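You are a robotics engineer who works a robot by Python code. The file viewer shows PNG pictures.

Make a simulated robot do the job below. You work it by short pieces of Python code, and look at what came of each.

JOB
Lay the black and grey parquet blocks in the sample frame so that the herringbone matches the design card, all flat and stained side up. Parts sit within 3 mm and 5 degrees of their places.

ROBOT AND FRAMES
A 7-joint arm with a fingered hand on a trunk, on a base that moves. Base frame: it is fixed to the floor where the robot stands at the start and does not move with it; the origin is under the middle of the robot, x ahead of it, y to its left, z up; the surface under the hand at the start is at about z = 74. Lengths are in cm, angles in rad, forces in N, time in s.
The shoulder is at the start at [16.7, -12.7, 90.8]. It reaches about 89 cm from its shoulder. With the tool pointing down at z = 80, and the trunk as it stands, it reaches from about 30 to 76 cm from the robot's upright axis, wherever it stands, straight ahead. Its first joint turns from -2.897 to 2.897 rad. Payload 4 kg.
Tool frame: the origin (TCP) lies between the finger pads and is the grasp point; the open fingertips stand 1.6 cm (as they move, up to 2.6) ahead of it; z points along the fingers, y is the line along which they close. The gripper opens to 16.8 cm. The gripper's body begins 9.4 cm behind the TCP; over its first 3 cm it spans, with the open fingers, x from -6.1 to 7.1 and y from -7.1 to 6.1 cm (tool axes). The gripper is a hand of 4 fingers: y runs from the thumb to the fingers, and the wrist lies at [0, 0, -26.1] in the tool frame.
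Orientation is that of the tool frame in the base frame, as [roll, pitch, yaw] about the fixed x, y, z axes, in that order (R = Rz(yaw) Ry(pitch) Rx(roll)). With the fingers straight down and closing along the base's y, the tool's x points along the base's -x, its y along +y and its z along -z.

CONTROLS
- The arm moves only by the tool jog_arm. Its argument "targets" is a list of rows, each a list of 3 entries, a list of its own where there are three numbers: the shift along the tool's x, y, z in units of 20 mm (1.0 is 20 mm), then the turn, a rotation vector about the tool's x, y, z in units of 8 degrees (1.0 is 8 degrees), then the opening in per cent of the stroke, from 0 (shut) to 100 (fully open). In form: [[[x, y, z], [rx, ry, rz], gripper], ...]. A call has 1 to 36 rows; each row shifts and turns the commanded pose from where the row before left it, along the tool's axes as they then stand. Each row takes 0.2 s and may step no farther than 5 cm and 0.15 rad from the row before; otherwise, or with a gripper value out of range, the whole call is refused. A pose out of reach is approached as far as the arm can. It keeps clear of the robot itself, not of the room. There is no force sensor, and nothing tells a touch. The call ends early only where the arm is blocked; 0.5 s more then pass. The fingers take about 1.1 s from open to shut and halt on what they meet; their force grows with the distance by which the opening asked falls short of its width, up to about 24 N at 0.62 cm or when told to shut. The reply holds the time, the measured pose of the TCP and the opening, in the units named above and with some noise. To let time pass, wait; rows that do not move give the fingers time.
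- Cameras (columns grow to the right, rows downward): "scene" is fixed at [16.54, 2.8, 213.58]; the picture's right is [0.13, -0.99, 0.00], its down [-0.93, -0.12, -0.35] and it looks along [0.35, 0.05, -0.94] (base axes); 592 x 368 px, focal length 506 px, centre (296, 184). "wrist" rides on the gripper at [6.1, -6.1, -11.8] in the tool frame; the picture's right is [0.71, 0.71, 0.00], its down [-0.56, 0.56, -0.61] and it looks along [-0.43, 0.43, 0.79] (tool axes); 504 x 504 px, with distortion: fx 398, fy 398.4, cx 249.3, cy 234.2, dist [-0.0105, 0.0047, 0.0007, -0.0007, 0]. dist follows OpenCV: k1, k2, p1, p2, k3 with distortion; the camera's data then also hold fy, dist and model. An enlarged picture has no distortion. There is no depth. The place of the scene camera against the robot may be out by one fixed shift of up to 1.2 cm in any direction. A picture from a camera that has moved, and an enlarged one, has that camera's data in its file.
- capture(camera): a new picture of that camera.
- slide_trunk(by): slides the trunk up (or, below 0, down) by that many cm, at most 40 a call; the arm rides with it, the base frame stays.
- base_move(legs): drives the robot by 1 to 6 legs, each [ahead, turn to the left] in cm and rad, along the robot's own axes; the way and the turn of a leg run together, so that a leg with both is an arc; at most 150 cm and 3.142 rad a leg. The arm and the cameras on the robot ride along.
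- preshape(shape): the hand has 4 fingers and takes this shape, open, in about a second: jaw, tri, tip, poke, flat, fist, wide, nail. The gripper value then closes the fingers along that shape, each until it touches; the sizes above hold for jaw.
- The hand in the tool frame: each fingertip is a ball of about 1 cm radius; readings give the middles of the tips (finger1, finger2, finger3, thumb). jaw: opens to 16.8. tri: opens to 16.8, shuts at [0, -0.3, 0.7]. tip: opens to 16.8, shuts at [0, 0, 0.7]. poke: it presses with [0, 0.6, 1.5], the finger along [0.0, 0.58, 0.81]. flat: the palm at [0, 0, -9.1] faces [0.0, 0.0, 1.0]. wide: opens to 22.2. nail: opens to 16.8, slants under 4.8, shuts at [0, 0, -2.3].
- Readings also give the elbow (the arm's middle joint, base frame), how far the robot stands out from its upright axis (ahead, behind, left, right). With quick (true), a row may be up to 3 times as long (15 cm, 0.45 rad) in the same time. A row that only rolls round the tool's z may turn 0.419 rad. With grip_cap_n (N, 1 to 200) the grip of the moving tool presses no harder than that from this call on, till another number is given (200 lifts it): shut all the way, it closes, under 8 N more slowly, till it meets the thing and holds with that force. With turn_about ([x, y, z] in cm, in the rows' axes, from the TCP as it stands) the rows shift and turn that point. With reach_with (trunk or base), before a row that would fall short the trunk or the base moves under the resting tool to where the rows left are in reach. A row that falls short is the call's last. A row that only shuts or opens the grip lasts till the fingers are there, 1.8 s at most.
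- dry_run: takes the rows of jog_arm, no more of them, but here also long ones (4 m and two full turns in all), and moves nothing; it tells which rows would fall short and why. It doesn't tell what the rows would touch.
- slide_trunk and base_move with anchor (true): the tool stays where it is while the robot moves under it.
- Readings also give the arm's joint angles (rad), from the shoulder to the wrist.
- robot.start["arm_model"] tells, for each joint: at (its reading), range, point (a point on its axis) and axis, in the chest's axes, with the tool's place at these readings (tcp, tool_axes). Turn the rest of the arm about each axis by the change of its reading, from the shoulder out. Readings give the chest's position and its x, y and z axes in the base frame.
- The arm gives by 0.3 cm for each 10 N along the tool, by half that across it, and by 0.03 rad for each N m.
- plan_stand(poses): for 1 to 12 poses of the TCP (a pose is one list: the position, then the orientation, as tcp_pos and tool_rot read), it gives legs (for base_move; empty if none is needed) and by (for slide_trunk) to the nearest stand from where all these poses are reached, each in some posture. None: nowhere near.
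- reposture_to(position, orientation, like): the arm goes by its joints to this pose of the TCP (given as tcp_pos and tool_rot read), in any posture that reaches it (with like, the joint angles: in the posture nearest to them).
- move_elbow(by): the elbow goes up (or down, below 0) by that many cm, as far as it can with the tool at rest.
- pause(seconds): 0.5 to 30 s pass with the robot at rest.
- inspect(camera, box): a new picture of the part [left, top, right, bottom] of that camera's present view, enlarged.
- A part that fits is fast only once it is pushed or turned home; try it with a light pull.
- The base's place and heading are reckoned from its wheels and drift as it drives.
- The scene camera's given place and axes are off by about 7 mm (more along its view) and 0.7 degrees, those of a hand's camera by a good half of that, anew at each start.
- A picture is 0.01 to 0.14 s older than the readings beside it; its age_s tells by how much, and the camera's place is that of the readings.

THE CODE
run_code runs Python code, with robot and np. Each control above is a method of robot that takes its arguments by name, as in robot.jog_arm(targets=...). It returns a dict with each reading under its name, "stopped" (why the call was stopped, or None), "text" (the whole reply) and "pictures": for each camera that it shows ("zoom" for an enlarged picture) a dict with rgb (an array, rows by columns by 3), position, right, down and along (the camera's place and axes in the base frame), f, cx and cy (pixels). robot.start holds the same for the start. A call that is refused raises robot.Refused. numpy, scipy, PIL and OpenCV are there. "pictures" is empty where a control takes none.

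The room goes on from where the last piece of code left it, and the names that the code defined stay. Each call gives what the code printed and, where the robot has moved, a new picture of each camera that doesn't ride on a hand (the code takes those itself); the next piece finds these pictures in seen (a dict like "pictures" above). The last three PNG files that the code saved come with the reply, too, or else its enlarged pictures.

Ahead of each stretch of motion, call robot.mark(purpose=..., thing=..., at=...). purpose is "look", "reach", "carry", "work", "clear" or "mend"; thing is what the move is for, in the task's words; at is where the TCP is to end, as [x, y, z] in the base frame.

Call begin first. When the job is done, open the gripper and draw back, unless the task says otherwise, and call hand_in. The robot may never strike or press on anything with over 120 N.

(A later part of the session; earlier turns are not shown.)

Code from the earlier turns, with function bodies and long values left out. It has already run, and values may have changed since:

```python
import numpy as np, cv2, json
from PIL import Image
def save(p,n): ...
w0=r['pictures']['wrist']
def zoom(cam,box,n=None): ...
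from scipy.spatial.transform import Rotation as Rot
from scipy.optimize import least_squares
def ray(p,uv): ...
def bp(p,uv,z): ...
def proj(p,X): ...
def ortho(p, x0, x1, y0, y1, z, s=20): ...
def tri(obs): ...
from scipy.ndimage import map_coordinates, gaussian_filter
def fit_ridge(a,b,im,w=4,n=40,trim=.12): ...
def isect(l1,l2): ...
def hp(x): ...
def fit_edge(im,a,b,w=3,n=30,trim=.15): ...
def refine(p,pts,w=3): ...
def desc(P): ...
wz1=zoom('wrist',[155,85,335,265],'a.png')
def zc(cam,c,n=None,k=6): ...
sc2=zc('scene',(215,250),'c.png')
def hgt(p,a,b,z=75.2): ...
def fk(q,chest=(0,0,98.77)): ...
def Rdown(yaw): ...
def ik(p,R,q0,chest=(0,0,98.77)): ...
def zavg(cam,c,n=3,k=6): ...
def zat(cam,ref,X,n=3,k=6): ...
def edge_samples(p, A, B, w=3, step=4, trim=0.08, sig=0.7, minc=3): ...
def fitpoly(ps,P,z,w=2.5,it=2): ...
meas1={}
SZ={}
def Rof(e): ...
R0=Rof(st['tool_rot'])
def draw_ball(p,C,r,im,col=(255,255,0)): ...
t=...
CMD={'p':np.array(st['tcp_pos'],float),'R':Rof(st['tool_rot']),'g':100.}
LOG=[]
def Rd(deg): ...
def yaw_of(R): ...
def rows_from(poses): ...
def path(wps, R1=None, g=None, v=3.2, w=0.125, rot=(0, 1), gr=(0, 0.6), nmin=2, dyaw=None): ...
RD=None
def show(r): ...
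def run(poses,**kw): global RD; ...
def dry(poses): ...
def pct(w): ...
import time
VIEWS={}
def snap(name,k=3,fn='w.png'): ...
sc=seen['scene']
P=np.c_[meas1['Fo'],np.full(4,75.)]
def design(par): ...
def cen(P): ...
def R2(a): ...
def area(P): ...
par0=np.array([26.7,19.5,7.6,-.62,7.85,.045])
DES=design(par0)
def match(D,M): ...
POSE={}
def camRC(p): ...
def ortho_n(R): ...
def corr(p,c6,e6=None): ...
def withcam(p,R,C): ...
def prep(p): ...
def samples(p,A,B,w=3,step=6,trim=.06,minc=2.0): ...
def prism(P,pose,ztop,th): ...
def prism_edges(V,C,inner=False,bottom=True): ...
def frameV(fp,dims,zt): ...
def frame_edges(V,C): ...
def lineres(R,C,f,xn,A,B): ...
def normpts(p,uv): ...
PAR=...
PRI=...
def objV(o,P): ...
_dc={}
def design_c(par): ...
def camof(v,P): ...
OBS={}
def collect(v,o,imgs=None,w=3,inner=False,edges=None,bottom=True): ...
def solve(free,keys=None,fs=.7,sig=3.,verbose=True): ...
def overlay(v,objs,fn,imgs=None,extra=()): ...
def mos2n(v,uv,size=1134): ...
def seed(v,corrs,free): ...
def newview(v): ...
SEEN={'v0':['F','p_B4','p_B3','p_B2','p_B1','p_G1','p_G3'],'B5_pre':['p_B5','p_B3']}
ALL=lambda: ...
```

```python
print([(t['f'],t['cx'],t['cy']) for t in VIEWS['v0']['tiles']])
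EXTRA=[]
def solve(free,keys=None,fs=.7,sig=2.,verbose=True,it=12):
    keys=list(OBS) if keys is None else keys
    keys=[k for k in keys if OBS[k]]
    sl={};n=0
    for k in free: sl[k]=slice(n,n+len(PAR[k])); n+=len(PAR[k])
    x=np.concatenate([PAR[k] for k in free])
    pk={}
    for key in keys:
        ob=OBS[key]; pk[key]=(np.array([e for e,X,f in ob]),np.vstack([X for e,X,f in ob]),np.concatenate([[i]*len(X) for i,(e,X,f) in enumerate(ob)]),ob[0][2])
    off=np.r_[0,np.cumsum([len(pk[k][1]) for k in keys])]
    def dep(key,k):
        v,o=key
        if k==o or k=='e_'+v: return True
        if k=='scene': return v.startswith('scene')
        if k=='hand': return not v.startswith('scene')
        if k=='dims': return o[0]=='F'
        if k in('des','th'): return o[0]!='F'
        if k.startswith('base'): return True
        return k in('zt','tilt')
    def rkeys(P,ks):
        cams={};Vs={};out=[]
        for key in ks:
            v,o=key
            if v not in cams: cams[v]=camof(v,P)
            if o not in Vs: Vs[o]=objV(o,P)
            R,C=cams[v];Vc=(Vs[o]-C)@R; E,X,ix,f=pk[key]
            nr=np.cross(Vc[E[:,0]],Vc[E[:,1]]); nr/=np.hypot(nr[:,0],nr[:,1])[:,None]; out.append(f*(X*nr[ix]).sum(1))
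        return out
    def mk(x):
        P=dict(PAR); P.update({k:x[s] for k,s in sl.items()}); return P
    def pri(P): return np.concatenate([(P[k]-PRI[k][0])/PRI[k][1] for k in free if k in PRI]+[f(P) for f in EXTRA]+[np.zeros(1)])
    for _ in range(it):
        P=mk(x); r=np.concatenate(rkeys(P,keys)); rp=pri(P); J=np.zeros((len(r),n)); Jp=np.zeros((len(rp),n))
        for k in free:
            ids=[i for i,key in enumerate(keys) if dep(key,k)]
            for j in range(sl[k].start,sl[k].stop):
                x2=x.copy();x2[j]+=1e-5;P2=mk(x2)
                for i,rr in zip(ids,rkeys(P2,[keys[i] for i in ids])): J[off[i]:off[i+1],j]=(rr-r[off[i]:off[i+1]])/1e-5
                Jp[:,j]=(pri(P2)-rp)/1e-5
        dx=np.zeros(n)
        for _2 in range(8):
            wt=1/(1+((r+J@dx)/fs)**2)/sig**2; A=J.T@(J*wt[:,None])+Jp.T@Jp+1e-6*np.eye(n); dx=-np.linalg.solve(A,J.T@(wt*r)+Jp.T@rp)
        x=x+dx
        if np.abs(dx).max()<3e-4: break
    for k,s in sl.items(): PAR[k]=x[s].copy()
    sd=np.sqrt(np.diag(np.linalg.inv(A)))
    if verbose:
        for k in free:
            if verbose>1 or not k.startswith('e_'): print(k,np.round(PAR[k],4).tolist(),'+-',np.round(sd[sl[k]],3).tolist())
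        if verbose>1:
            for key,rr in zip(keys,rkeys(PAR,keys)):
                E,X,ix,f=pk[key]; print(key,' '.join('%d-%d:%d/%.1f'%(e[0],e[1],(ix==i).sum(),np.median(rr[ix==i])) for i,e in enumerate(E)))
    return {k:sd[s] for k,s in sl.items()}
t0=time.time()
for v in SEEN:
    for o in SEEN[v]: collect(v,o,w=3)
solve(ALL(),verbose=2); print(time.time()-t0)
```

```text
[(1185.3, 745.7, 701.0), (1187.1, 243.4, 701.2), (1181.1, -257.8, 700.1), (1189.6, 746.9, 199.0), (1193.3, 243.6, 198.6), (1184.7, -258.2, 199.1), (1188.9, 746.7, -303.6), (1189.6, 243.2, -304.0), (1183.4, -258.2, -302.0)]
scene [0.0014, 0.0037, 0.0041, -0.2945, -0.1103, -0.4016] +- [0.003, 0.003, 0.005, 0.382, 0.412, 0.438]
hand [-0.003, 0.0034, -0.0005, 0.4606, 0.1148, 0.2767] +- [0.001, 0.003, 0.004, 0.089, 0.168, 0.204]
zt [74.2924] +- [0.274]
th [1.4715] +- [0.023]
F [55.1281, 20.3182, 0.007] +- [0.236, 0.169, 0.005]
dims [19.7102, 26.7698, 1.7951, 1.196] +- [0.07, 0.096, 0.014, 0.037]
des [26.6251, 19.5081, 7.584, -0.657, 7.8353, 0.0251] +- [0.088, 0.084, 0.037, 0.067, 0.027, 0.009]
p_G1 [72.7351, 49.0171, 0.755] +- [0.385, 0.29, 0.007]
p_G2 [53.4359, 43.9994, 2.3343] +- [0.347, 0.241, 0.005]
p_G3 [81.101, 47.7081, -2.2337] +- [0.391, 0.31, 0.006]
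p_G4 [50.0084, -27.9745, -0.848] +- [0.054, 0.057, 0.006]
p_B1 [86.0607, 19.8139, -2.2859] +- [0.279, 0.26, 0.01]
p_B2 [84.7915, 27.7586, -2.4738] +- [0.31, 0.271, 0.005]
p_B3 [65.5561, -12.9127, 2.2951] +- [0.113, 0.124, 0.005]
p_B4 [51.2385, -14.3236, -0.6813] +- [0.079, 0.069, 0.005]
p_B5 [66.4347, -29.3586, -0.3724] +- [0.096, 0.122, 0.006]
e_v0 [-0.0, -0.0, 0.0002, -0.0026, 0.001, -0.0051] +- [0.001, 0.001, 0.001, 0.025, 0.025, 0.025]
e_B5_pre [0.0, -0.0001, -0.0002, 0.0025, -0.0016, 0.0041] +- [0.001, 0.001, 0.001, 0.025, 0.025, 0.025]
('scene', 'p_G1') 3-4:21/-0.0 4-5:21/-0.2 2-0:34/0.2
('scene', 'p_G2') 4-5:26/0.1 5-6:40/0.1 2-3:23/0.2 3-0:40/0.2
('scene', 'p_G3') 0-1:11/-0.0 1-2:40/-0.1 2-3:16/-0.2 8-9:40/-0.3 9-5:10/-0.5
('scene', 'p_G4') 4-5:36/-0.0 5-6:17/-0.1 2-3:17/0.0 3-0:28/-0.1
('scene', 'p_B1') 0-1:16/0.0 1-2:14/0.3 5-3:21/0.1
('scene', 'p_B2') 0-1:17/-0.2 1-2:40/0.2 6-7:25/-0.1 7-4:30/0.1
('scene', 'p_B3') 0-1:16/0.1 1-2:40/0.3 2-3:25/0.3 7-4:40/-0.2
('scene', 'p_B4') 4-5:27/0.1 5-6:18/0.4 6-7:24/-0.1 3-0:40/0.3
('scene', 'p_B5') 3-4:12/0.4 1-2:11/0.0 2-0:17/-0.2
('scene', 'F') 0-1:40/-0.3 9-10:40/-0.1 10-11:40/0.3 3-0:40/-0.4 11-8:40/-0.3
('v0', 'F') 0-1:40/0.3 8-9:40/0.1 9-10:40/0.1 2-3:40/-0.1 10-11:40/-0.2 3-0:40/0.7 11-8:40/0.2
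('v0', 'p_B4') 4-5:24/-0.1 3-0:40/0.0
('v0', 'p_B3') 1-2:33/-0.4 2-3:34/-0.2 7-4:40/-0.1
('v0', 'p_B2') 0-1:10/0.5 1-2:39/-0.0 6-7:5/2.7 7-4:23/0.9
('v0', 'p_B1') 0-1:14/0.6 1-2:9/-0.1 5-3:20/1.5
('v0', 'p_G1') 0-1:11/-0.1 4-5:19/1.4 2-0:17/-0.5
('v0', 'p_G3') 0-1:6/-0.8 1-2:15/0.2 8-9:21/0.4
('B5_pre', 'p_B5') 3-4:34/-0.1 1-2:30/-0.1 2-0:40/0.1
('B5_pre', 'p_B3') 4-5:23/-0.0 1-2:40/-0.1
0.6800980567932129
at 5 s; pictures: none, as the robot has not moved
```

```python
PRI['dims']=(np.array([19.66,26.79,1.8,1.2]),np.array([.3,.3,.05,.5]))
for _ in range(2):
    for v in SEEN:
        for o in SEEN[v]: collect(v,o,w=3)
    solve(ALL(),verbose=0)
solve(ALL(),verbose=2)
a=np.clip(255*(np.asarray(wz1['rgb'])/255.)**.6,0,255).astype(np.uint8)
b=np.clip(255*(np.asarray(sc2['rgb'])/255.)**.8,0,255).astype(np.uint8)
Image.fromarray(np.hstack([cv2.resize(a[340:440,10:110],(500,500),interpolation=cv2.INTER_CUBIC),cv2.resize(a[165:265,135:235],(500,500),interpolation=cv2.INTER_CUBIC),cv2.resize(b[180:280,140:240],(500,500),interpolation=cv2.INTER_CUBIC)])).save('a.png')
# fingertips in the present wrist view
def tool_of(v):
    R,C=camRC(VIEWS[v]['full']); Rt=ortho_n(R)@RTC.T; return Rt,C-Rt@PTC
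RTC=R0.T@ortho_n(camRC(w0)[0]); PTC=np.array([6.1,-6.1,-11.8]); print(RTC)
ims=[]
for i,c in ((3,(165,150)),(1,(308,265))):
    p=zavg('wrist',c,2,4); Rt,pt=tool_of('B5_pre'); im=np.clip(255*(p['rgb']/255)**.7,0,255).astype(np.uint8).copy()
    T=Rt@np.array([0,3.27*(1 if i==1 else -1),.66])+pt
    draw_ball(p,T,.95,im); draw_ball(withcam(p,*camof('B5_pre',PAR)),T,.95,im,(0,255,0)); ims.append(im)
Image.fromarray(np.hstack(ims)).save('b.png'); print(pt)
```

```text
scene [0.0035, 0.0035, 0.0041, -0.0993, 0.2796, 0.0727] +- [0.003, 0.003, 0.005, 0.373, 0.407, 0.447]
hand [-0.0003, 0.0048, 0.0016, 0.3264, 0.1884, 0.2264] +- [0.001, 0.003, 0.004, 0.09, 0.169, 0.204]
zt [74.2622] +- [0.277]
th [1.5152] +- [0.023]
F [55.0234, 20.0514, 0.0057] +- [0.234, 0.175, 0.005]
dims [19.5811, 26.6107, 1.793, 1.4905] +- [0.072, 0.099, 0.013, 0.051]
des [26.5196, 19.4703, 7.5741, -0.69, 7.8065, 0.0318] +- [0.09, 0.084, 0.037, 0.067, 0.027, 0.009]
p_G1 [72.6723, 48.7414, 0.7551] +- [0.383, 0.298, 0.007]
p_G2 [53.429, 43.7031, 2.335] +- [0.345, 0.249, 0.005]
p_G3 [81.0219, 47.4231, -2.2327] +- [0.389, 0.317, 0.006]
p_G4 [50.0011, -28.0123, -0.8478] +- [0.055, 0.058, 0.006]
p_B1 [85.9563, 19.6195, -2.2857] +- [0.279, 0.263, 0.01]
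p_B2 [84.69, 27.5351, -2.4742] +- [0.309, 0.276, 0.005]
p_B3 [65.5171, -12.9977, 2.2951] +- [0.115, 0.125, 0.005]
p_B4 [51.2263, -14.4086, -0.682] +- [0.079, 0.069, 0.005]
p_B5 [66.3668, -29.423, -0.3736] +- [0.099, 0.122, 0.006]
e_v0 [0.0, 0.0001, 0.0, -0.0015, 0.0011, 0.0055] +- [0.001, 0.001, 0.001, 0.025, 0.025, 0.025]
e_B5_pre [-0.0, -0.0, -0.0, 0.0019, -0.0012, -0.006] +- [0.001, 0.001, 0.001, 0.025, 0.025, 0.025]
('scene', 'p_G1') 3-4:21/-0.3 4-5:21/-0.1 2-0:34/-0.0
('scene', 'p_G2') 4-5:26/0.1 5-6:40/0.1 2-3:23/0.1 3-0:40/0.2
('scene', 'p_G3') 0-1:11/0.1 1-2:40/-0.3 2-3:16/-0.1 8-9:40/-0.1 9-5:10/-0.5
('scene', 'p_G4') 4-5:36/-0.0 5-6:17/-0.1 2-3:17/0.1 3-0:28/-0.2
('scene', 'p_B1') 0-1:16/-0.0 1-2:14/0.2 5-3:21/-0.0
('scene', 'p_B2') 0-1:17/-0.1 1-2:40/0.2 6-7:25/-0.1 7-4:30/0.2
('scene', 'p_B3') 0-1:16/0.5 1-2:40/-0.0 2-3:25/-0.0 7-4:40/0.1
('scene', 'p_B4') 4-5:27/-0.1 5-6:18/0.5 6-7:24/-0.2 3-0:40/0.2
('scene', 'p_B5') 3-4:12/0.2 1-2:11/-0.6 2-0:17/0.1
('scene', 'F') 0-1:40/0.0 9-10:40/0.1 10-11:40/0.1 3-0:40/-0.1 11-8:40/0.1
('v0', 'F') 0-1:40/0.1 8-9:40/-0.2 9-10:40/-0.1 2-3:40/-0.2 10-11:40/-0.0 3-0:40/0.1 11-8:40/-0.1
('v0', 'p_B4') 4-5:25/0.1 3-0:40/-0.0
('v0', 'p_B3') 1-2:33/-0.3 2-3:34/-0.0 7-4:40/-0.3
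('v0', 'p_B2') 0-1:10/0.2 1-2:39/0.2 6-7:22/1.8 7-4:23/0.5
('v0', 'p_B1') 0-1:14/0.3 1-2:9/-0.0 5-3:20/1.1
('v0', 'p_G1') 0-1:11/0.5 4-5:8/2.6 2-0:18/-0.0
('v0', 'p_G3') 0-1:6/-0.8 1-2:15/0.2 8-9:31/-0.2 9-5:9/2.2
('B5_pre', 'p_B5') 3-4:34/-0.0 1-2:30/0.1 2-0:39/0.1
('B5_pre', 'p_B3') 4-5:23/-0.1 1-2:40/0.0
[[ 0.707 -0.557 -0.436]
 [ 0.707  0.557  0.436]
 [ 0.    -0.616  0.787]]
[ 66.378 -29.195  83.453]
at 5 s; pictures: a.png, b.png
```

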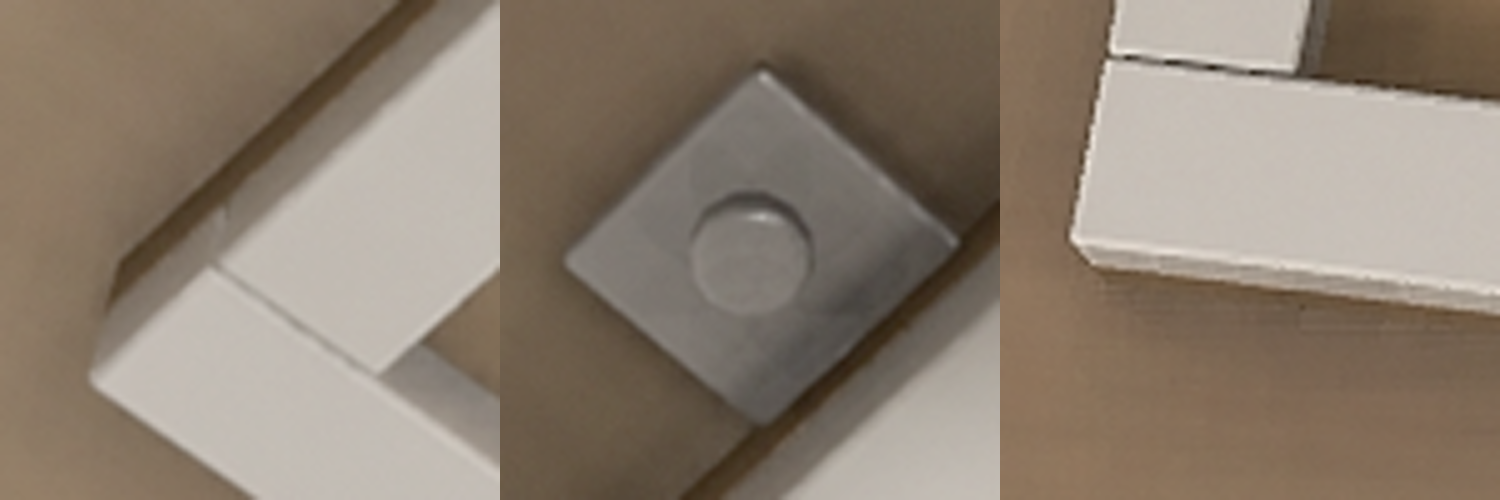

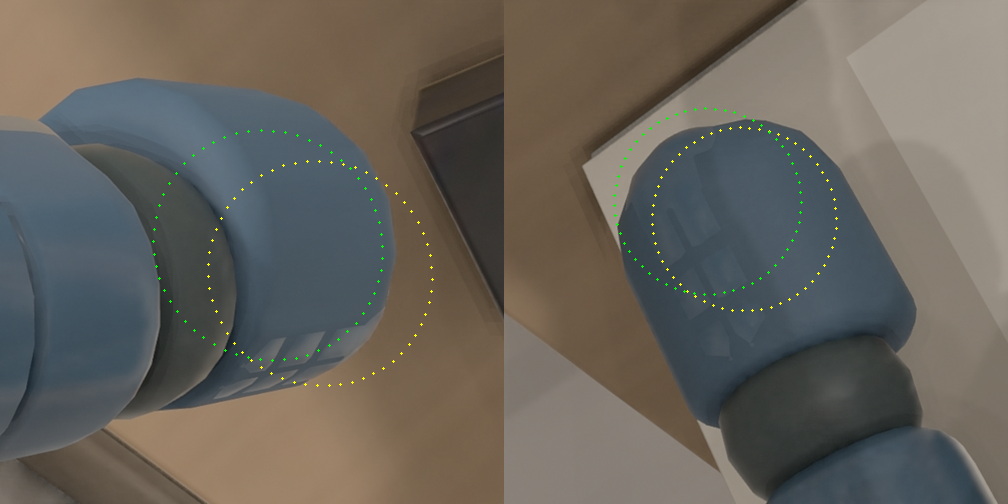

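```python
def toolp(p):
    R,C=camRC(p); Rt=ortho_n(R)@RTC.T; return Rt,C-Rt@PTC
for p in [VIEWS['B5_pre']['full']]+VIEWS['B5_pre']['tiles']+[robot.capture(camera='wrist')['pictures']['wrist']]:
    Rt,pt=toolp(p); print(pt,Rot.from_matrix(Rt@CMD['R'].T).as_rotvec().round(4).tolist(),p['age_s'])
print(RD['text'])
T=fk(np.array(RD['joint angles']),np.array(RD['chest position'])); print(T[:3,3],Rot.from_matrix(T[:3,:3]@CMD['R'].T).as_rotvec())
print(robot.capture(camera='wrist').keys())
```

```text
[ 66.378 -29.195  83.453] [0.0068, 0.0011, -0.0028] 0.088
[ 66.378 -29.195  83.453] [0.0068, 0.0011, -0.0028] 0.088
[ 66.378 -29.195  83.453] [0.0068, 0.0011, -0.0028] 0.088
[ 66.378 -29.195  83.453] [0.0068, 0.0011, -0.0028] 0.088
[ 66.378 -29.195  83.453] [0.0068, 0.0011, -0.0028] 0.088
[ 66.378 -29.195  83.453] [0.0068, 0.0011, -0.0028] 0.088
[ 66.378 -29.195  83.453] [0.0068, 0.0011, -0.0028] 0.088
[ 66.378 -29.195  83.453] [0.0068, 0.0011, -0.0028] 0.088
[ 66.378 -29.195  83.453] [0.0068, 0.0011, -0.0028] 0.088
[ 66.378 -29.195  83.453] [0.0068, 0.0011, -0.0028] 0.088
[ 66.378 -29.195  83.453] [0.0068, 0.0011, -0.0028] 0.088
time: 5.0
tcp_pos: [66.2, -29.12, 83.38]
tool_rot: [-3.141, -0.007, 1.594]
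opening: 4.62
shape: tip
fingertips: [[12.44, 0.06, -1.31], [-0.04, 3.24, 0.69], [-12.4, -0.09, -1.26], [0.02, -3.3, 0.59]]
joint angles: [0.972, -0.67, 1.044, 0.62, -0.047, 1.48, -0.281]
elbow: [38.69, -21.06, 108.6]
joints allow a turn about the tool's z of: [3.316, -3.491]
trunk travel left (down, up): [-47.2, 11.8]
robot x, y, heading: [0.09, -0.39, 0.002]
stands out: [74.2, 25.5, 26.7, 43.0]
chest position: [0.12, 0.05, 98.5]
chest axes: [[1.0, 0.0, -0.0001], [0.0, 1.0, 0.0], [0.0001, 0.0, 1.0]]
[ 66.45  -29.059  83.418] [ 0.005  0.001 -0.001]
dict_keys(['stopped', 'text', 'taken', 'pictures'])
at 5 s; pictures: none, as the robot has not moved
```

```python
EXTRA[:]=[lambda P:np.array([((RTC@P['hand'][3:])[2]-.4)/.1])]
PRI['dims']=(np.array([19.6,26.6,1.8,1.5]),np.array([.3,.3,.02,.1])); PRI['th']=(np.array([1.5]),np.array([.01]))
solve(ALL(),verbose=0); print({k:PAR[k] for k in ('hand','zt','F','dims','des','p_B5')},RTC@PAR['hand'][3:])
def now():
    return toolp(robot.capture(camera='wrist')['pictures']['wrist'])
def err():
    Rt,pt=now(); return pt-CMD['p'],Rot.from_matrix(Rt@CMD['R'].T).as_rotvec()
def comp(p,R,k=1.):
    ep,er=err(); return np.array(p)-k*ep,Rot.from_rotvec(-k*er).as_matrix()@R
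def wedge(k,vi,back=.45):
    V=objV('p_'+k,PAR)[:3,:2]; a=V[vi]; d1=V[(vi+1)%3]-a; d2=V[(vi+2)%3]-a
    b=d1/np.linalg.norm(d1)+d2/np.linalg.norm(d2); b/=np.linalg.norm(b); s=(V.mean(0)-a)@b-back
    return a+b*s,np.degrees(np.arctan2(b[1],b[0])),s
print(objV('p_B5',PAR)[:3])
vi=int(np.argmax(objV('p_B5',PAR)[:3,1])); g,ang,s=wedge('B5',vi); print(g,ang,s)
ZG=PAR['zt'][0]+1.5-.25+.67
p,R=comp([g[0],g[1],ZG],Rd(ang)); print(p,yaw_of(R))
robot.mark(purpose='reach',thing='small black triangle block',at=[g[0],g[1],ZG])
run(path([p],R,pct(3.8),v=2.)); print('err',err()); snap('B5_at')
```

```text
{'hand': array([-0.   ,  0.005,  0.002,  0.308,  0.005,  0.453]), 'zt': array([74.012]), 'F': array([55.01 , 20.01 ,  0.006]), 'dims': array([19.56 , 26.585,  1.794,  1.484]), 'des': array([26.502, 19.459,  7.568, -0.691,  7.803,  0.031]), 'p_B5': array([ 66.341, -29.417,  -0.374])} [0.018 0.418 0.354]
[[ 66.094 -26.685  75.515]
 [ 64.751 -30.111  75.515]
 [ 68.177 -31.454  75.515]]
[ 66.138 -28.971] -88.91062833035679 2.2856301545647764
[ 65.96  -29.075  75.98 ] -88.74797639469693
t 6.7 tcp [65.8, -29.13, 77.22] rot [-3.131, 0.008, 1.592] open 3.94 stop None
  cmd [ 65.96  -29.075  75.98 ] err [-0.16  -0.055  1.24 ] rerr [-0.001  0.011 -0.001] q [1.028, -0.754, 1.119, 0.702, 0.04, 1.333, -0.335]
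  tips [[12.44, 0.06, -1.31], [-0.08, 2.73, 0.77], [-12.4, -0.09, -1.26], [0.09, -2.49, 0.36]] chest [-0.32, 0.04, 98.49] base [0.08, -0.39, 0.002]
err (array([-0.205, -0.166,  1.343]), array([0.001, 0.013, 0.001]))
at 7 s; pictures: scene, w.png
```

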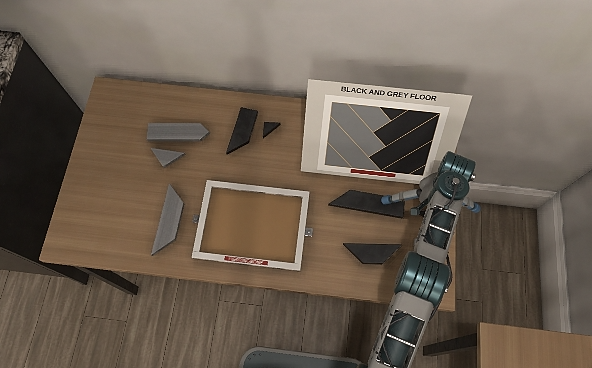

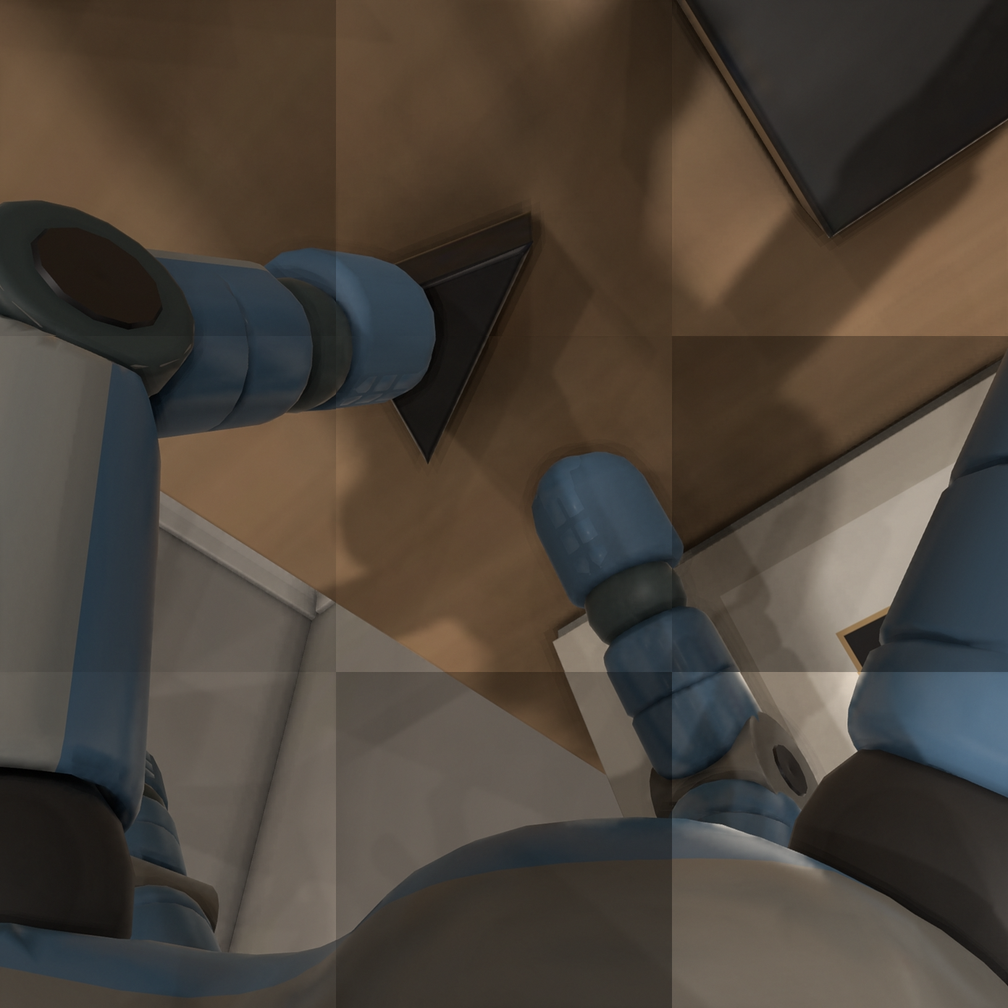

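```python
print(RD['text'])
newview('B5_at'); overlay('B5_at',['p_B5','p_B3'],'a.png')
Rt,pt=tool_of('B5_at'); tp=np.array(RD['fingertips'])@Rt.T+pt; print(tp)
s1=zc('scene',(425,205),'b.png')
im=np.asarray(VIEWS['B5_at']['full']['rgb']).copy(); 
p=zavg('wrist',(230,200),2,2.5); im=np.clip(255*(p['rgb']/255)**.6,0,255).astype(np.uint8).copy()
for i in (1,3): draw_ball(withcam(p,*camof('B5_at',PAR)),tp[i],.95,im,(0,255,0))
Image.fromarray(im).resize((1008,1008)).save('c.png')
```

```text
time: 6.7
tcp_pos: [65.8, -29.13, 77.22]
tool_rot: [-3.131, 0.008, 1.592]
opening: 3.94
shape: tip
fingertips: [[12.44, 0.06, -1.31], [-0.08, 2.73, 0.77], [-12.4, -0.09, -1.26], [0.09, -2.49, 0.36]]
joint angles: [1.028, -0.754, 1.119, 0.702, 0.04, 1.333, -0.335]
elbow: [38.78, -21.09, 106.51]
joints allow a turn about the tool's z of: [3.316, -2.618]
trunk travel left (down, up): [-47.2, 11.8]
robot x, y, heading: [0.08, -0.39, 0.002]
stands out: [73.5, 25.5, 26.7, 42.9]
chest position: [-0.32, 0.04, 98.49]
chest axes: [[1.0, -0.0006, 0.0026], [0.0006, 1.0, -0.0008], [-0.0026, 0.0008, 1.0]]
[[ 65.541 -16.795  78.556]
 [ 68.476 -29.263  76.519]
 [ 65.969 -41.632  78.658]
 [ 63.259 -29.212  76.993]]
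at 7 s; pictures: a.png, b.png, c.png
```

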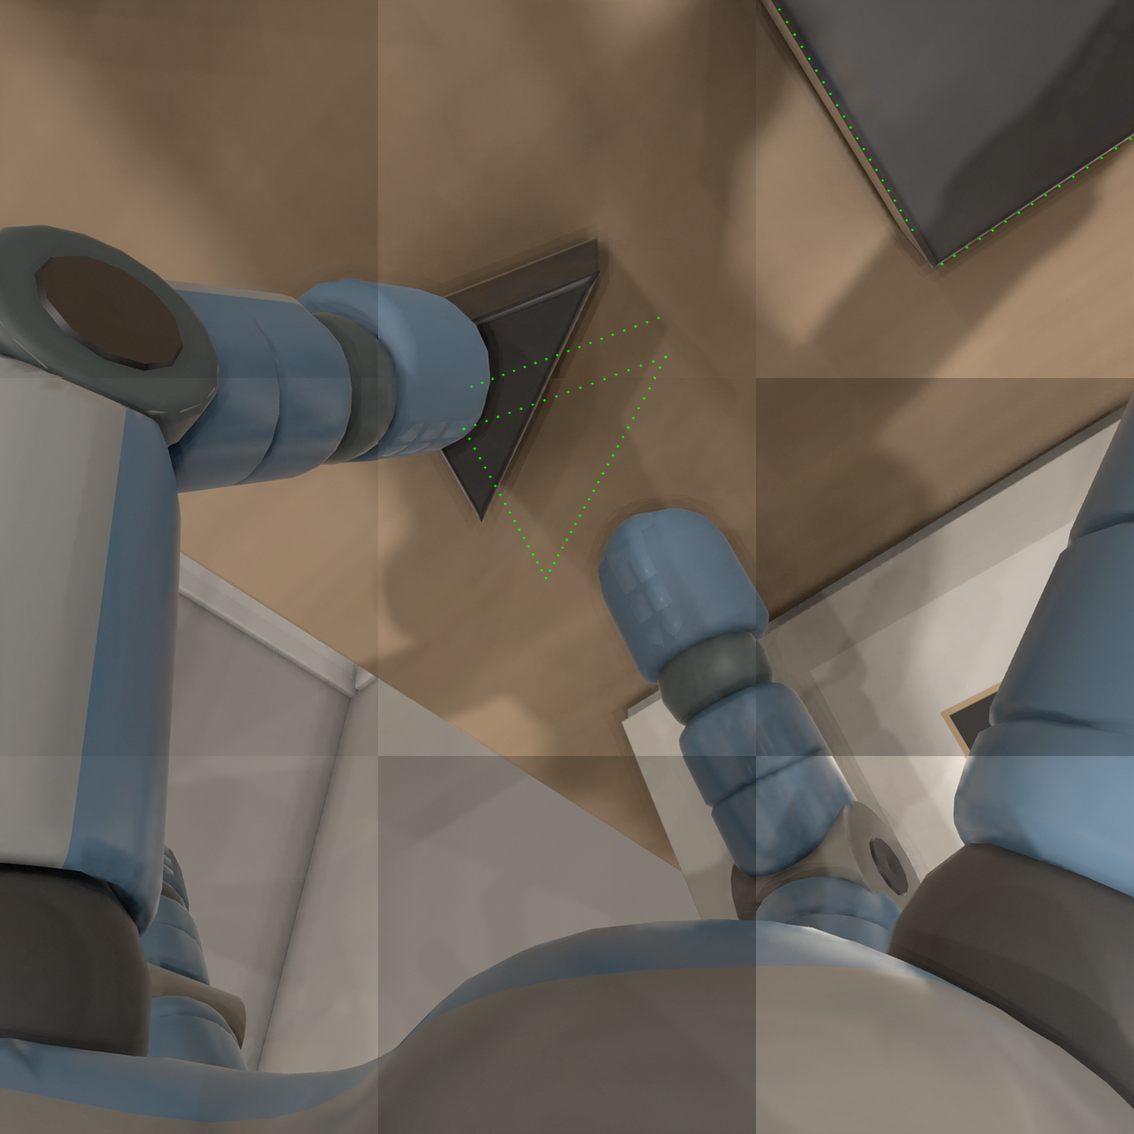

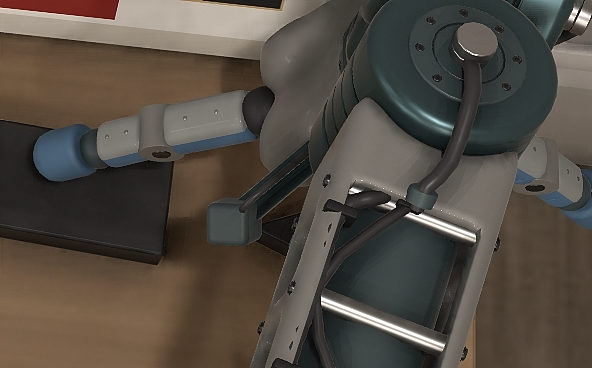

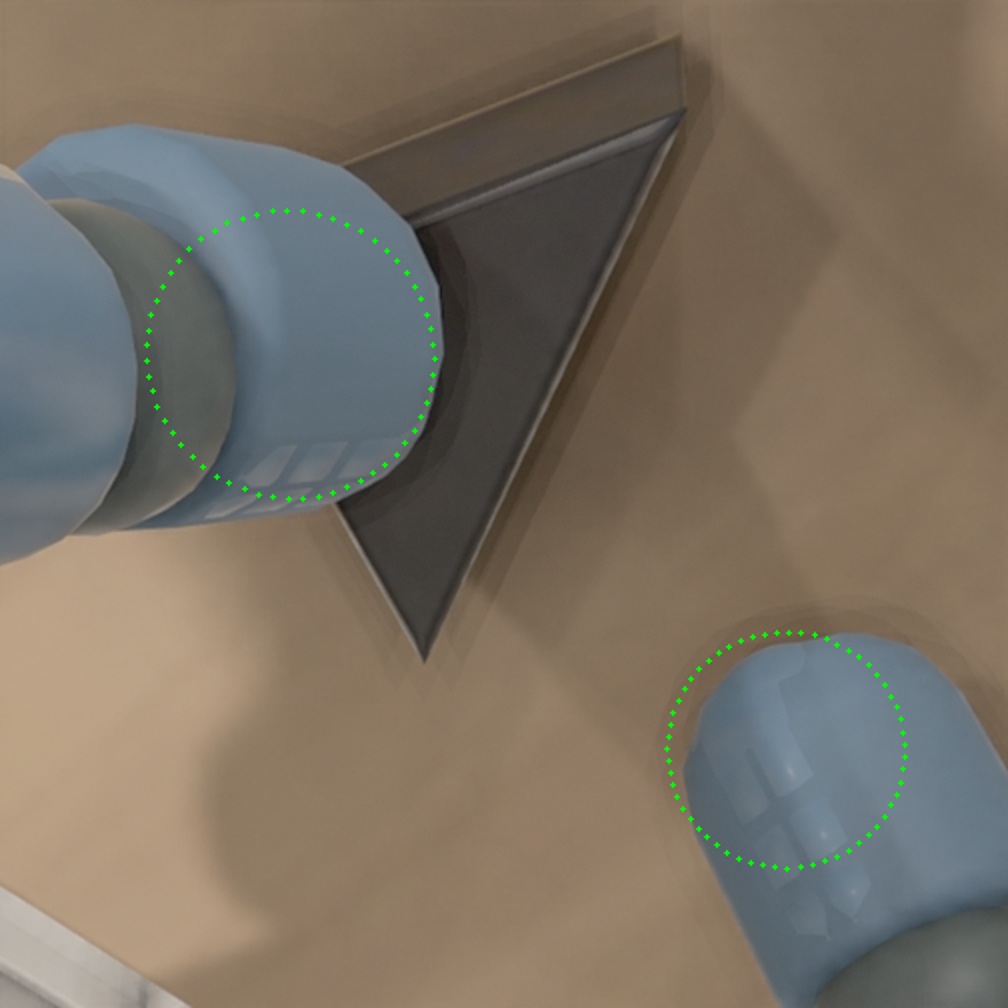

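```python
PAR['p_B5b']=PAR['p_B5'].copy()+[-1.5,0,0]
collect('B5_at','p_B3',w=6); SEEN['B5_at']=['p_B3']
solve(ALL()[:-1] if False else [k for k in ALL() if k!='p_B5b'],verbose=0)
seed('B5_at',[('p_B5b',(600,271)),('p_B5b',(482,521))],'p_B5b')
SEEN['B5_at']+=['p_B5b']
for w in (5,3):
    for o in SEEN['B5_at']: collect('B5_at',o,w=w)
    solve(ALL(),verbose=2 if w==3 else 0)
print(objV('p_B5b',PAR)[:3],objV('p_B5',PAR)[:3])
overlay('B5_at',['p_B5b','p_B3'],'a.png')
for c in LOG: print(c[0],c[3]['tcp_pos'],c[3]['time'])
```

```text
seed [ 64.578 -29.246  -0.381] [-0.9  2.2  1.2 -3.4]
scene [0.003, 0.0037, 0.0038, -0.1215, 0.3337, 0.4208] +- [0.003, 0.003, 0.005, 0.355, 0.395, 0.33]
hand [-0.0, 0.005, 0.0015, 0.3302, 0.0034, 0.4459] +- [0.001, 0.003, 0.004, 0.081, 0.088, 0.09]
zt [74.0124] +- [0.134]
th [1.5025] +- [0.01]
F [54.9807, 20.0197, 0.0059] +- [0.231, 0.146, 0.005]
dims [19.5598, 26.5825, 1.7936, 1.4841] +- [0.059, 0.083, 0.011, 0.043]
des [26.4975, 19.4491, 7.5651, -0.6895, 7.7982, 0.0293] +- [0.078, 0.079, 0.035, 0.067, 0.024, 0.008]
p_G1 [72.6037, 48.6816, 0.7554] +- [0.376, 0.255, 0.007]
p_G2 [53.3808, 43.6513, 2.335] +- [0.342, 0.203, 0.005]
p_G3 [80.942, 47.3663, -2.2325] +- [0.378, 0.278, 0.006]
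p_G4 [49.977, -28.0076, -0.8476] +- [0.051, 0.056, 0.006]
p_B1 [85.8811, 19.5917, -2.2855] +- [0.262, 0.245, 0.01]
p_B2 [84.6121, 27.5006, -2.4741] +- [0.295, 0.252, 0.005]
p_B3 [65.4736, -12.9994, 2.2953] +- [0.103, 0.12, 0.005]
p_B4 [51.1984, -14.4134, -0.6817] +- [0.076, 0.064, 0.005]
p_B5 [66.3298, -29.4113, -0.3722] +- [0.084, 0.121, 0.006]
e_v0 [0.0001, 0.0001, 0.0, -0.0015, 0.001, 0.0063] +- [0.001, 0.001, 0.001, 0.025, 0.025, 0.025]
e_B5_pre [-0.0002, 0.0003, -0.0, -0.0153, -0.0116, -0.0055] +- [0.001, 0.001, 0.001, 0.021, 0.02, 0.023]
e_B5_at [0.0002, -0.0002, 0.0, 0.0173, 0.0105, -0.0004] +- [0.001, 0.001, 0.001, 0.021, 0.02, 0.023]
p_B5b [64.5414, -29.2391, -0.3844] +- [0.074, 0.116, 0.006]
('scene', 'p_G1') 3-4:21/-0.3 4-5:21/-0.1 2-0:34/-0.0
('scene', 'p_G2') 4-5:26/0.1 5-6:40/0.1 2-3:23/0.1 3-0:40/0.2
('scene', 'p_G3') 0-1:11/0.1 1-2:40/-0.3 2-3:16/-0.1 8-9:40/-0.1 9-5:10/-0.5
('scene', 'p_G4') 4-5:36/-0.0 5-6:17/-0.1 2-3:17/0.1 3-0:28/-0.2
('scene', 'p_B1') 0-1:16/-0.0 1-2:14/0.2 5-3:21/-0.0
('scene', 'p_B2') 0-1:17/-0.1 1-2:40/0.1 6-7:25/-0.1 7-4:30/0.1
('scene', 'p_B3') 0-1:16/0.4 1-2:40/0.0 2-3:25/-0.1 7-4:40/0.0
('scene', 'p_B4') 4-5:27/-0.2 5-6:18/0.5 6-7:24/-0.3 3-0:40/0.2
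('scene', 'p_B5') 3-4:12/0.1 1-2:11/-0.7 2-0:17/0.0
('scene', 'F') 0-1:40/0.1 9-10:40/0.1 10-11:40/0.1 3-0:40/-0.1 11-8:40/0.1
('v0', 'F') 0-1:40/0.0 8-9:40/-0.1 9-10:40/-0.1 2-3:40/-0.2 10-11:40/0.0 3-0:40/0.1 11-8:40/-0.1
('v0', 'p_B4') 4-5:25/0.1 3-0:40/-0.0
('v0', 'p_B3') 1-2:33/-0.3 2-3:34/0.0 7-4:40/-0.3
('v0', 'p_B2') 0-1:10/0.2 1-2:39/0.2 6-7:22/1.9 7-4:23/0.6
('v0', 'p_B1') 0-1:14/0.3 1-2:9/-0.0 5-3:20/1.2
('v0', 'p_G1') 0-1:11/0.5 4-5:8/2.7 2-0:18/-0.0
('v0', 'p_G3') 0-1:6/-0.8 1-2:15/0.3 8-9:31/-0.2 9-5:9/2.3
('B5_pre', 'p_B5') 3-4:34/-0.1 1-2:30/-0.2 2-0:39/-0.1
('B5_pre', 'p_B3') 4-5:23/-0.1 1-2:40/0.0
('B5_at', 'p_B3') 4-5:40/0.0 1-2:36/-0.0
('B5_at', 'p_B5b') 3-4:36/0.1 1-2:17/0.2 2-0:40/0.3
[[ 64.323 -26.496  75.515]
 [ 62.939 -29.919  75.515]
 [ 66.362 -31.303  75.515]] [[ 66.079 -26.671  75.515]
 [ 64.736 -30.11   75.515]
 [ 68.175 -31.453  75.515]]
[ 66.2 -29.3  83.5] [66.2, -29.12, 83.38] 5.0
[ 65.96  -29.075  75.98 ] [65.8, -29.13, 77.22] 6.7
at 7 s; pictures: a.png
```

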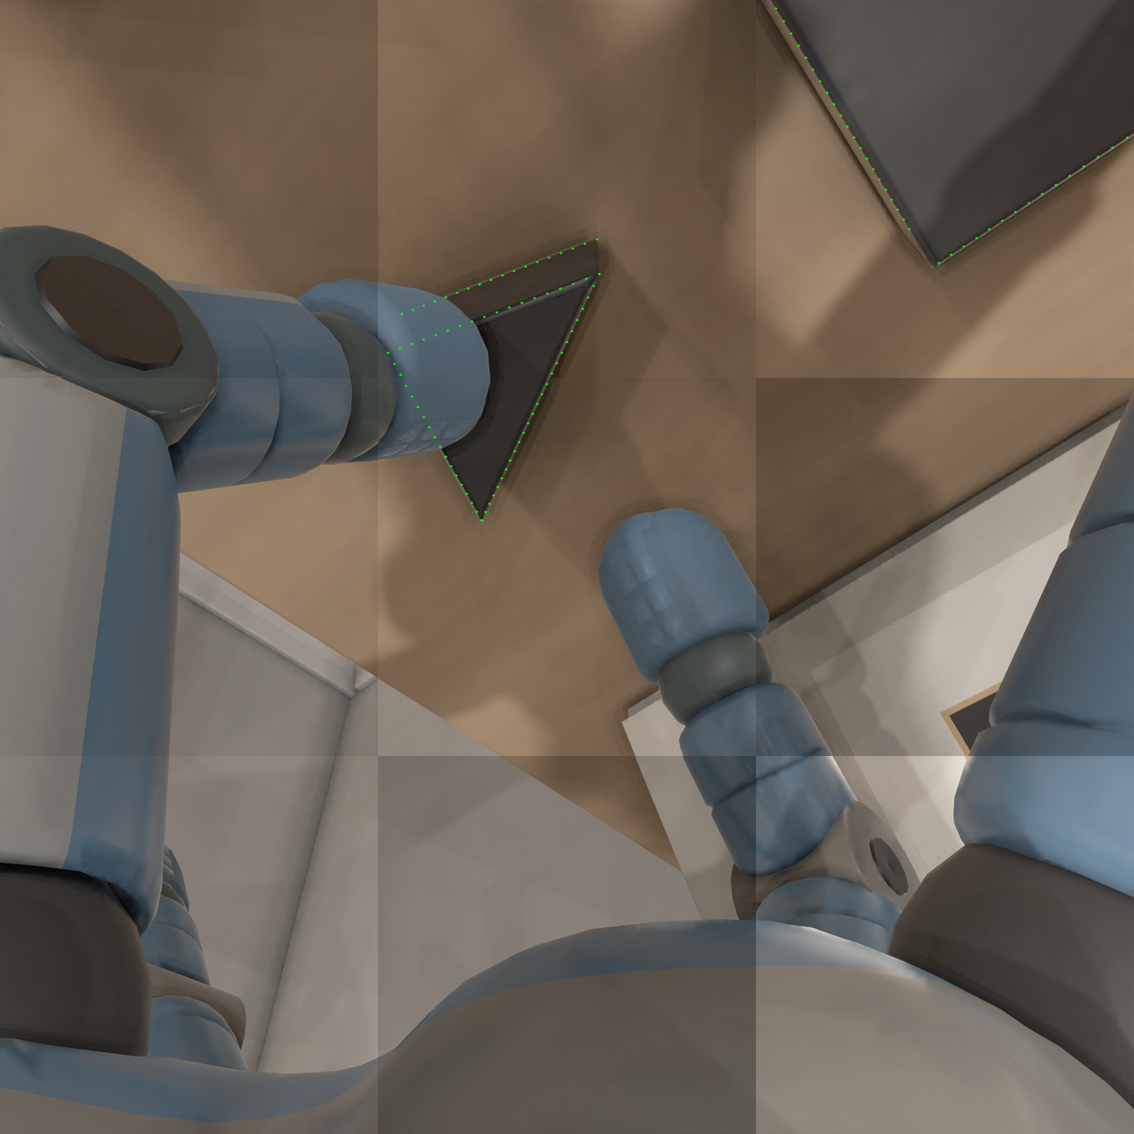

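```python
def enh(p,g=.55): 
    a=np.asarray(p['rgb'],np.float32); a=a/np.percentile(a,99.5); return np.clip(255*np.clip(a,0,1)**g,0,255).astype(np.uint8)
za=zavg('wrist',(195,170),3,5); zb_=zavg('wrist',(298,262),3,5)
Image.fromarray(np.hstack([cv2.resize(enh(za),(756,756),interpolation=cv2.INTER_CUBIC),cv2.resize(enh(zb_),(756,756),interpolation=cv2.INTER_CUBIC)])).save('a.png')
tl=VIEWS['B5_pre']['tiles']
big=np.vstack([np.hstack([np.asarray(tl[j*3+i]['rgb']) for i in range(3)]) for j in range(3)])
Image.fromarray(np.hstack([cv2.resize(enh(dict(rgb=big[290:640,300:650]),.8),(700,700),interpolation=cv2.INTER_CUBIC),cv2.resize(enh(dict(rgb=big[660:1010,770:1120]),.8),(700,700),interpolation=cv2.INTER_CUBIC)])).save('b.png')
print(robot.dry_run(targets=[[[0,0,-.5],[0,0,0],CMD['g']]])['text'])
```

```text
every row is in reach
fingertips at the last pose, as now bent (base frame): [[65.7, -16.5, 78.2], [68.8, -28.9, 76.3], [66.3, -41.3, 78.3], [63.5, -29.0, 76.6]]
at 7 s; pictures: scene, a.png, b.png
```

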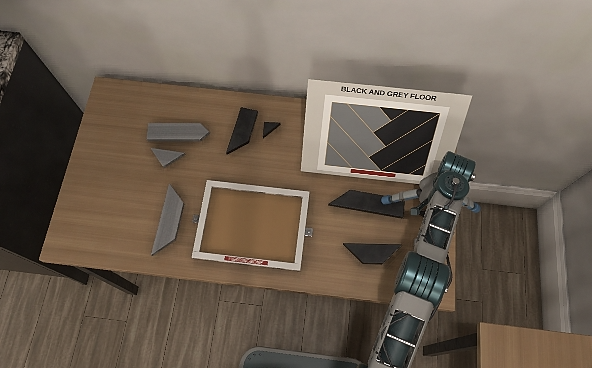

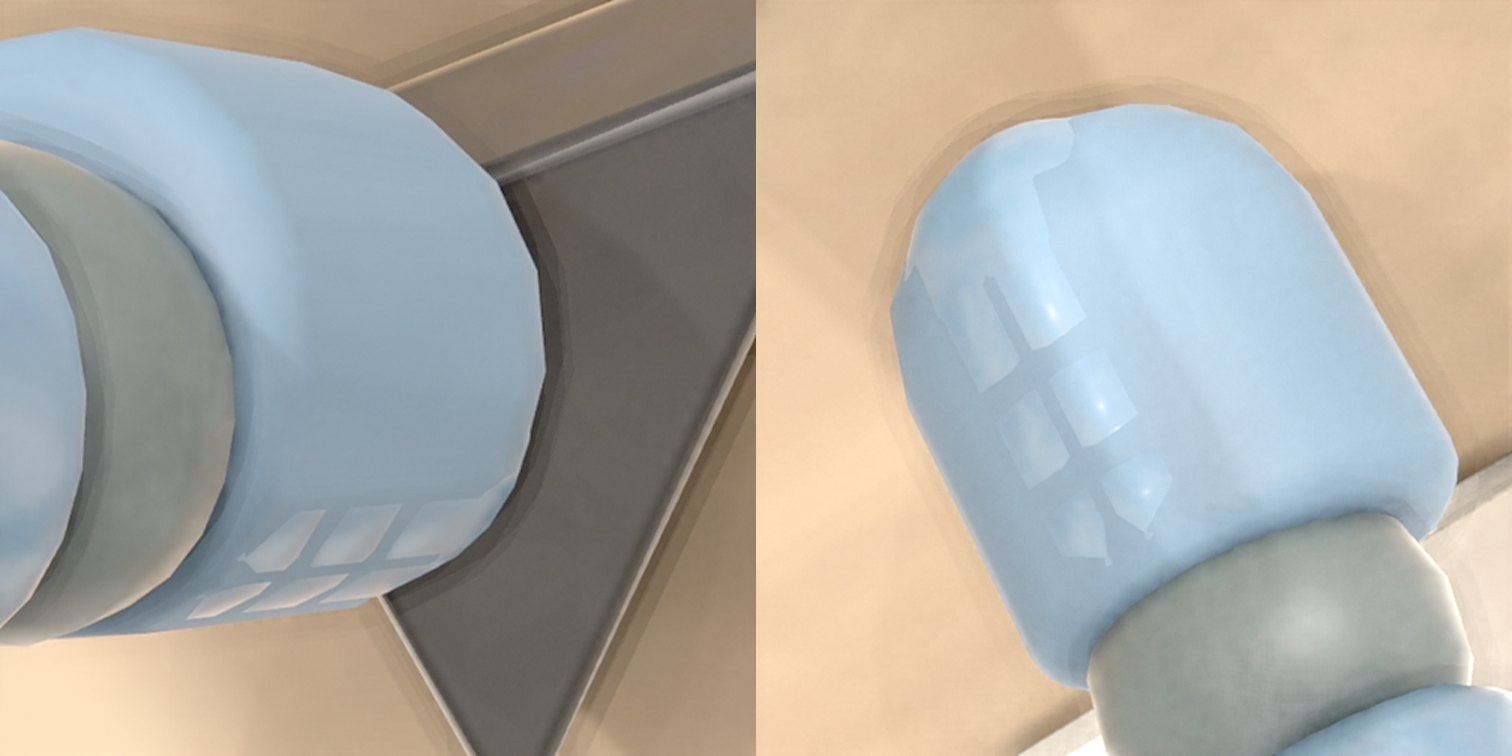

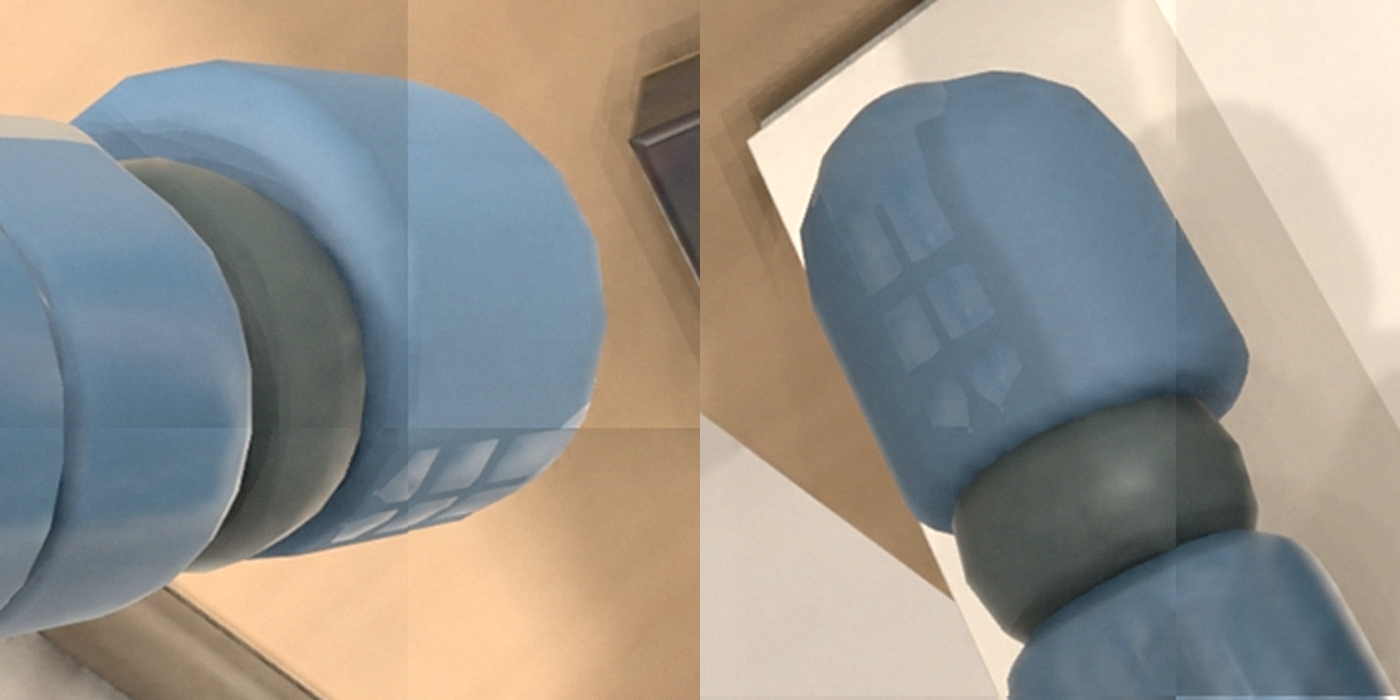

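```python
def cam_in_tool(P=None):
    h=(P or PAR)['hand']; return RTC@Rot.from_rotvec(h[:3]).as_matrix(),PTC+RTC@h[3:]
def on_x0(xn):
    R,C=cam_in_tool(); d=R@xn; return C+d*(-C[0]/d[0])
print(cam_in_tool()[1])
for nm,uv,o in [('thumb1',(478,487),(300,290)),('thumb2',(420,500),(300,290)),('f2_1',(215,277),(770,660)),('f2_2',(250,352),(770,660))]:
    u=(np.array(uv)+.5)/2-.5+o; print(nm,on_x0(mos2n('B5_pre',u,1512)))
for nm,p,uv in [('thumb1',za,(380,565)),('thumb2',za,(303,574)),('f2_1',zb_,(282,367)),('f2_2',zb_,(328,463)),('f2 pad end',zb_,(215,150)),('thumb sil',za,(545,370)),('thumb sil',za,(515,490)),('f2 sil',zb_,(375,103))]:
    xn=normpts(p,np.array([uv])/1.5)[0]; X=on_x0(xn); Rt,pt=tool_of('B5_at'); print(nm,X,Rt@X+pt)
```

```text
[  6.137  -5.67  -11.451]
thumb1 [ 0.    -2.624 -0.191]
thumb2 [ 0.    -2.922 -0.689]
f2_1 [ 0.     2.927 -0.14 ]
f2_2 [ 0.     3.196 -0.631]
thumb1 [ 0.    -1.907 -0.462] [ 63.854 -29.283  77.807]
thumb2 [ 0.    -2.266 -0.929] [ 63.501 -29.288  78.28 ]
f2_1 [ 0.    2.53 -0.16] [ 68.286 -29.182  77.451]
f2_2 [ 0.    2.82 -0.65] [ 68.581 -29.172  77.937]
f2 pad end [0.    2.153 1.3  ] [ 67.891 -29.2    75.996]
thumb sil [ 0.    -1.148  2.255] [ 64.58  -29.282  75.082]
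thumb sil [ 0.    -1.241  0.947] [ 64.502 -29.276  76.39 ]
f2 sil [0.    3.789 3.266] [ 69.502 -29.174  74.009]
at 7 s; pictures: none, as the robot has not moved
```

```python
def sil_rays(p,center,angs,rmax,rmin=30):
    a=gaussian_filter(np.asarray(p['rgb'],np.float32),(.7,.7,0)); b=(a[...,2]-a[...,0])/(a.sum(-1)+10); out=[]
    for an in np.radians(angs):
        s=np.arange(rmin,rmax,.25); q=np.array(center)+s[:,None]*[np.cos(an),np.sin(an)]
        v=map_coordinates(b,[q[:,1],q[:,0]],order=1,mode='nearest'); i=np.argmax(v<0.035)
        if i>0: out.append(q[i])
    return np.array(out)
def mosaic_cam(v):
    # one undistorted 3x picture from the tiles
    tl=VIEWS[v]['tiles']; q=dict(tl[4]); q.pop('_im',None); q['f']=1194.;q['cx']=749.;q['cy']=703.
    U,Vv=np.meshgrid(np.arange(1512),np.arange(1512)); out=np.zeros((1512,1512,3),np.uint8)
    for t in tl:
        mx=((U-749.)/1194*t['f']+t['cx']).astype(np.float32);my=((Vv-703.)/1194*t['f']+t['cy']).astype(np.float32)
        m=(mx>-1.5)&(mx<504.5)&(my>-1.5)&(my<504.5); out[m]=cv2.remap(np.asarray(t['rgb']),mx,my,cv2.INTER_LINEAR,borderMode=cv2.BORDER_REPLICATE)[m]
    q['rgb']=out; return q
mp=mosaic_cam('B5_pre')
s_th=sil_rays(mp,(520,450),np.arange(-100,115,8),170,60); s_f2=sil_rays(mp,(925,790),np.r_[np.arange(115,360,8),np.arange(0,15,8)],150,40)
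def tipmesh(x,sgn):
    ye,ze,al,Rr,rc=x[:5]; ax=np.array([0,-np.sin(al),np.cos(al)]); e1=np.array([1.,0,0]); e2=np.cross(ax,e1)
    prof=[(Rr-rc+rc*np.cos(t),-rc+rc*np.sin(t)) for t in np.linspace(0,np.pi/2,8)]+[(Rr+x[5],-2.3)]
    t=np.linspace(0,2*np.pi,48,endpoint=False)
    P=np.vstack([np.array([0,ye,ze])+h*ax+r*(np.cos(t)[:,None]*e1+np.sin(t)[:,None]*e2) for r,h in prof]); P[:,1]*=sgn; return P
from scipy.spatial import ConvexHull
def sil_res(P,p,pts):
    R,C=cam_in_tool(); c=(P-C)@R; uv=c[:,:2]/c[:,2:]*p['f']+[p['cx'],p['cy']]; eq=ConvexHull(uv).equations
    return (pts@eq[:,:2].T+eq[:,2]).max(1)
def f(x):
    return np.r_[sil_res(tipmesh(x,-1)+[0,x[6],0],mp,s_th),sil_res(tipmesh(x,1)+[0,x[6],0],mp,s_f2)]
r=least_squares(f,[3.1,1.5,.5,1.25,.6,0,0],loss='soft_l1'); print(r.x,np.round(r.fun,1)); TIPX=r.x
P=tipmesh(r.x,1); print('lowest',P[P[:,2].argmax()],'innermost',P[P[:,1].argmin()])
im=mp['rgb'].copy()
for q in np.vstack([s_th,s_f2]): cv2.circle(im,tuple(np.round(q).astype(int)),2,(255,255,0),-1)
Image.fromarray(im[250:1000,300:1150]).save('a.png')
import matplotlib; matplotlib.use('Agg'); import matplotlib.pyplot as plt
plt.figure(figsize=(6,6)); plt.plot(P[:,1],-P[:,2],'.',ms=2); t=np.linspace(0,6.3,50); plt.plot(3.27+.95*np.cos(t),-.66+.95*np.sin(t)); plt.axis('equal'); plt.grid(); plt.savefig('b.png'); plt.close()
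```

```text
[3.007 1.733 0.588 1.178 0.974 0.064 0.126] [ -0.1  -1.1  -0.6  -1.7  -2.   -1.4  -0.3  -1.4  -1.    0.6  -0.1  -0.1   0.9   1.7   0.9   1.3   2.8   1.9   1.   -3.4  -3.3 -18.2 -16.    2.3
  -1.5 -10.8  -2.8   1.1  -0.7  -0.1   0.3   0.9   1.4   1.9   1.   -0.1   0.1  -1.4  -1.9   0.6   1.9   3.3   2.8  -0.   -2.4  -2.   -0.8  -0.1
  -0.2   1.8   1.5   1.2   2.8   3.    2.4   1.8   0.3   0.4  -0.4  -1. ]
lowest [0.    3.8   2.006] innermost [-0.     2.407  0.892]
Traceback (most recent call last):
  File "code26", line 35, in <module>
    import matplotlib; matplotlib.use('Agg'); import matplotlib.pyplot as plt
    ^^^^^^^^^^^^^^^^^
ModuleNotFoundError: No module named 'matplotlib'
at 7 s; pictures: a.png
```

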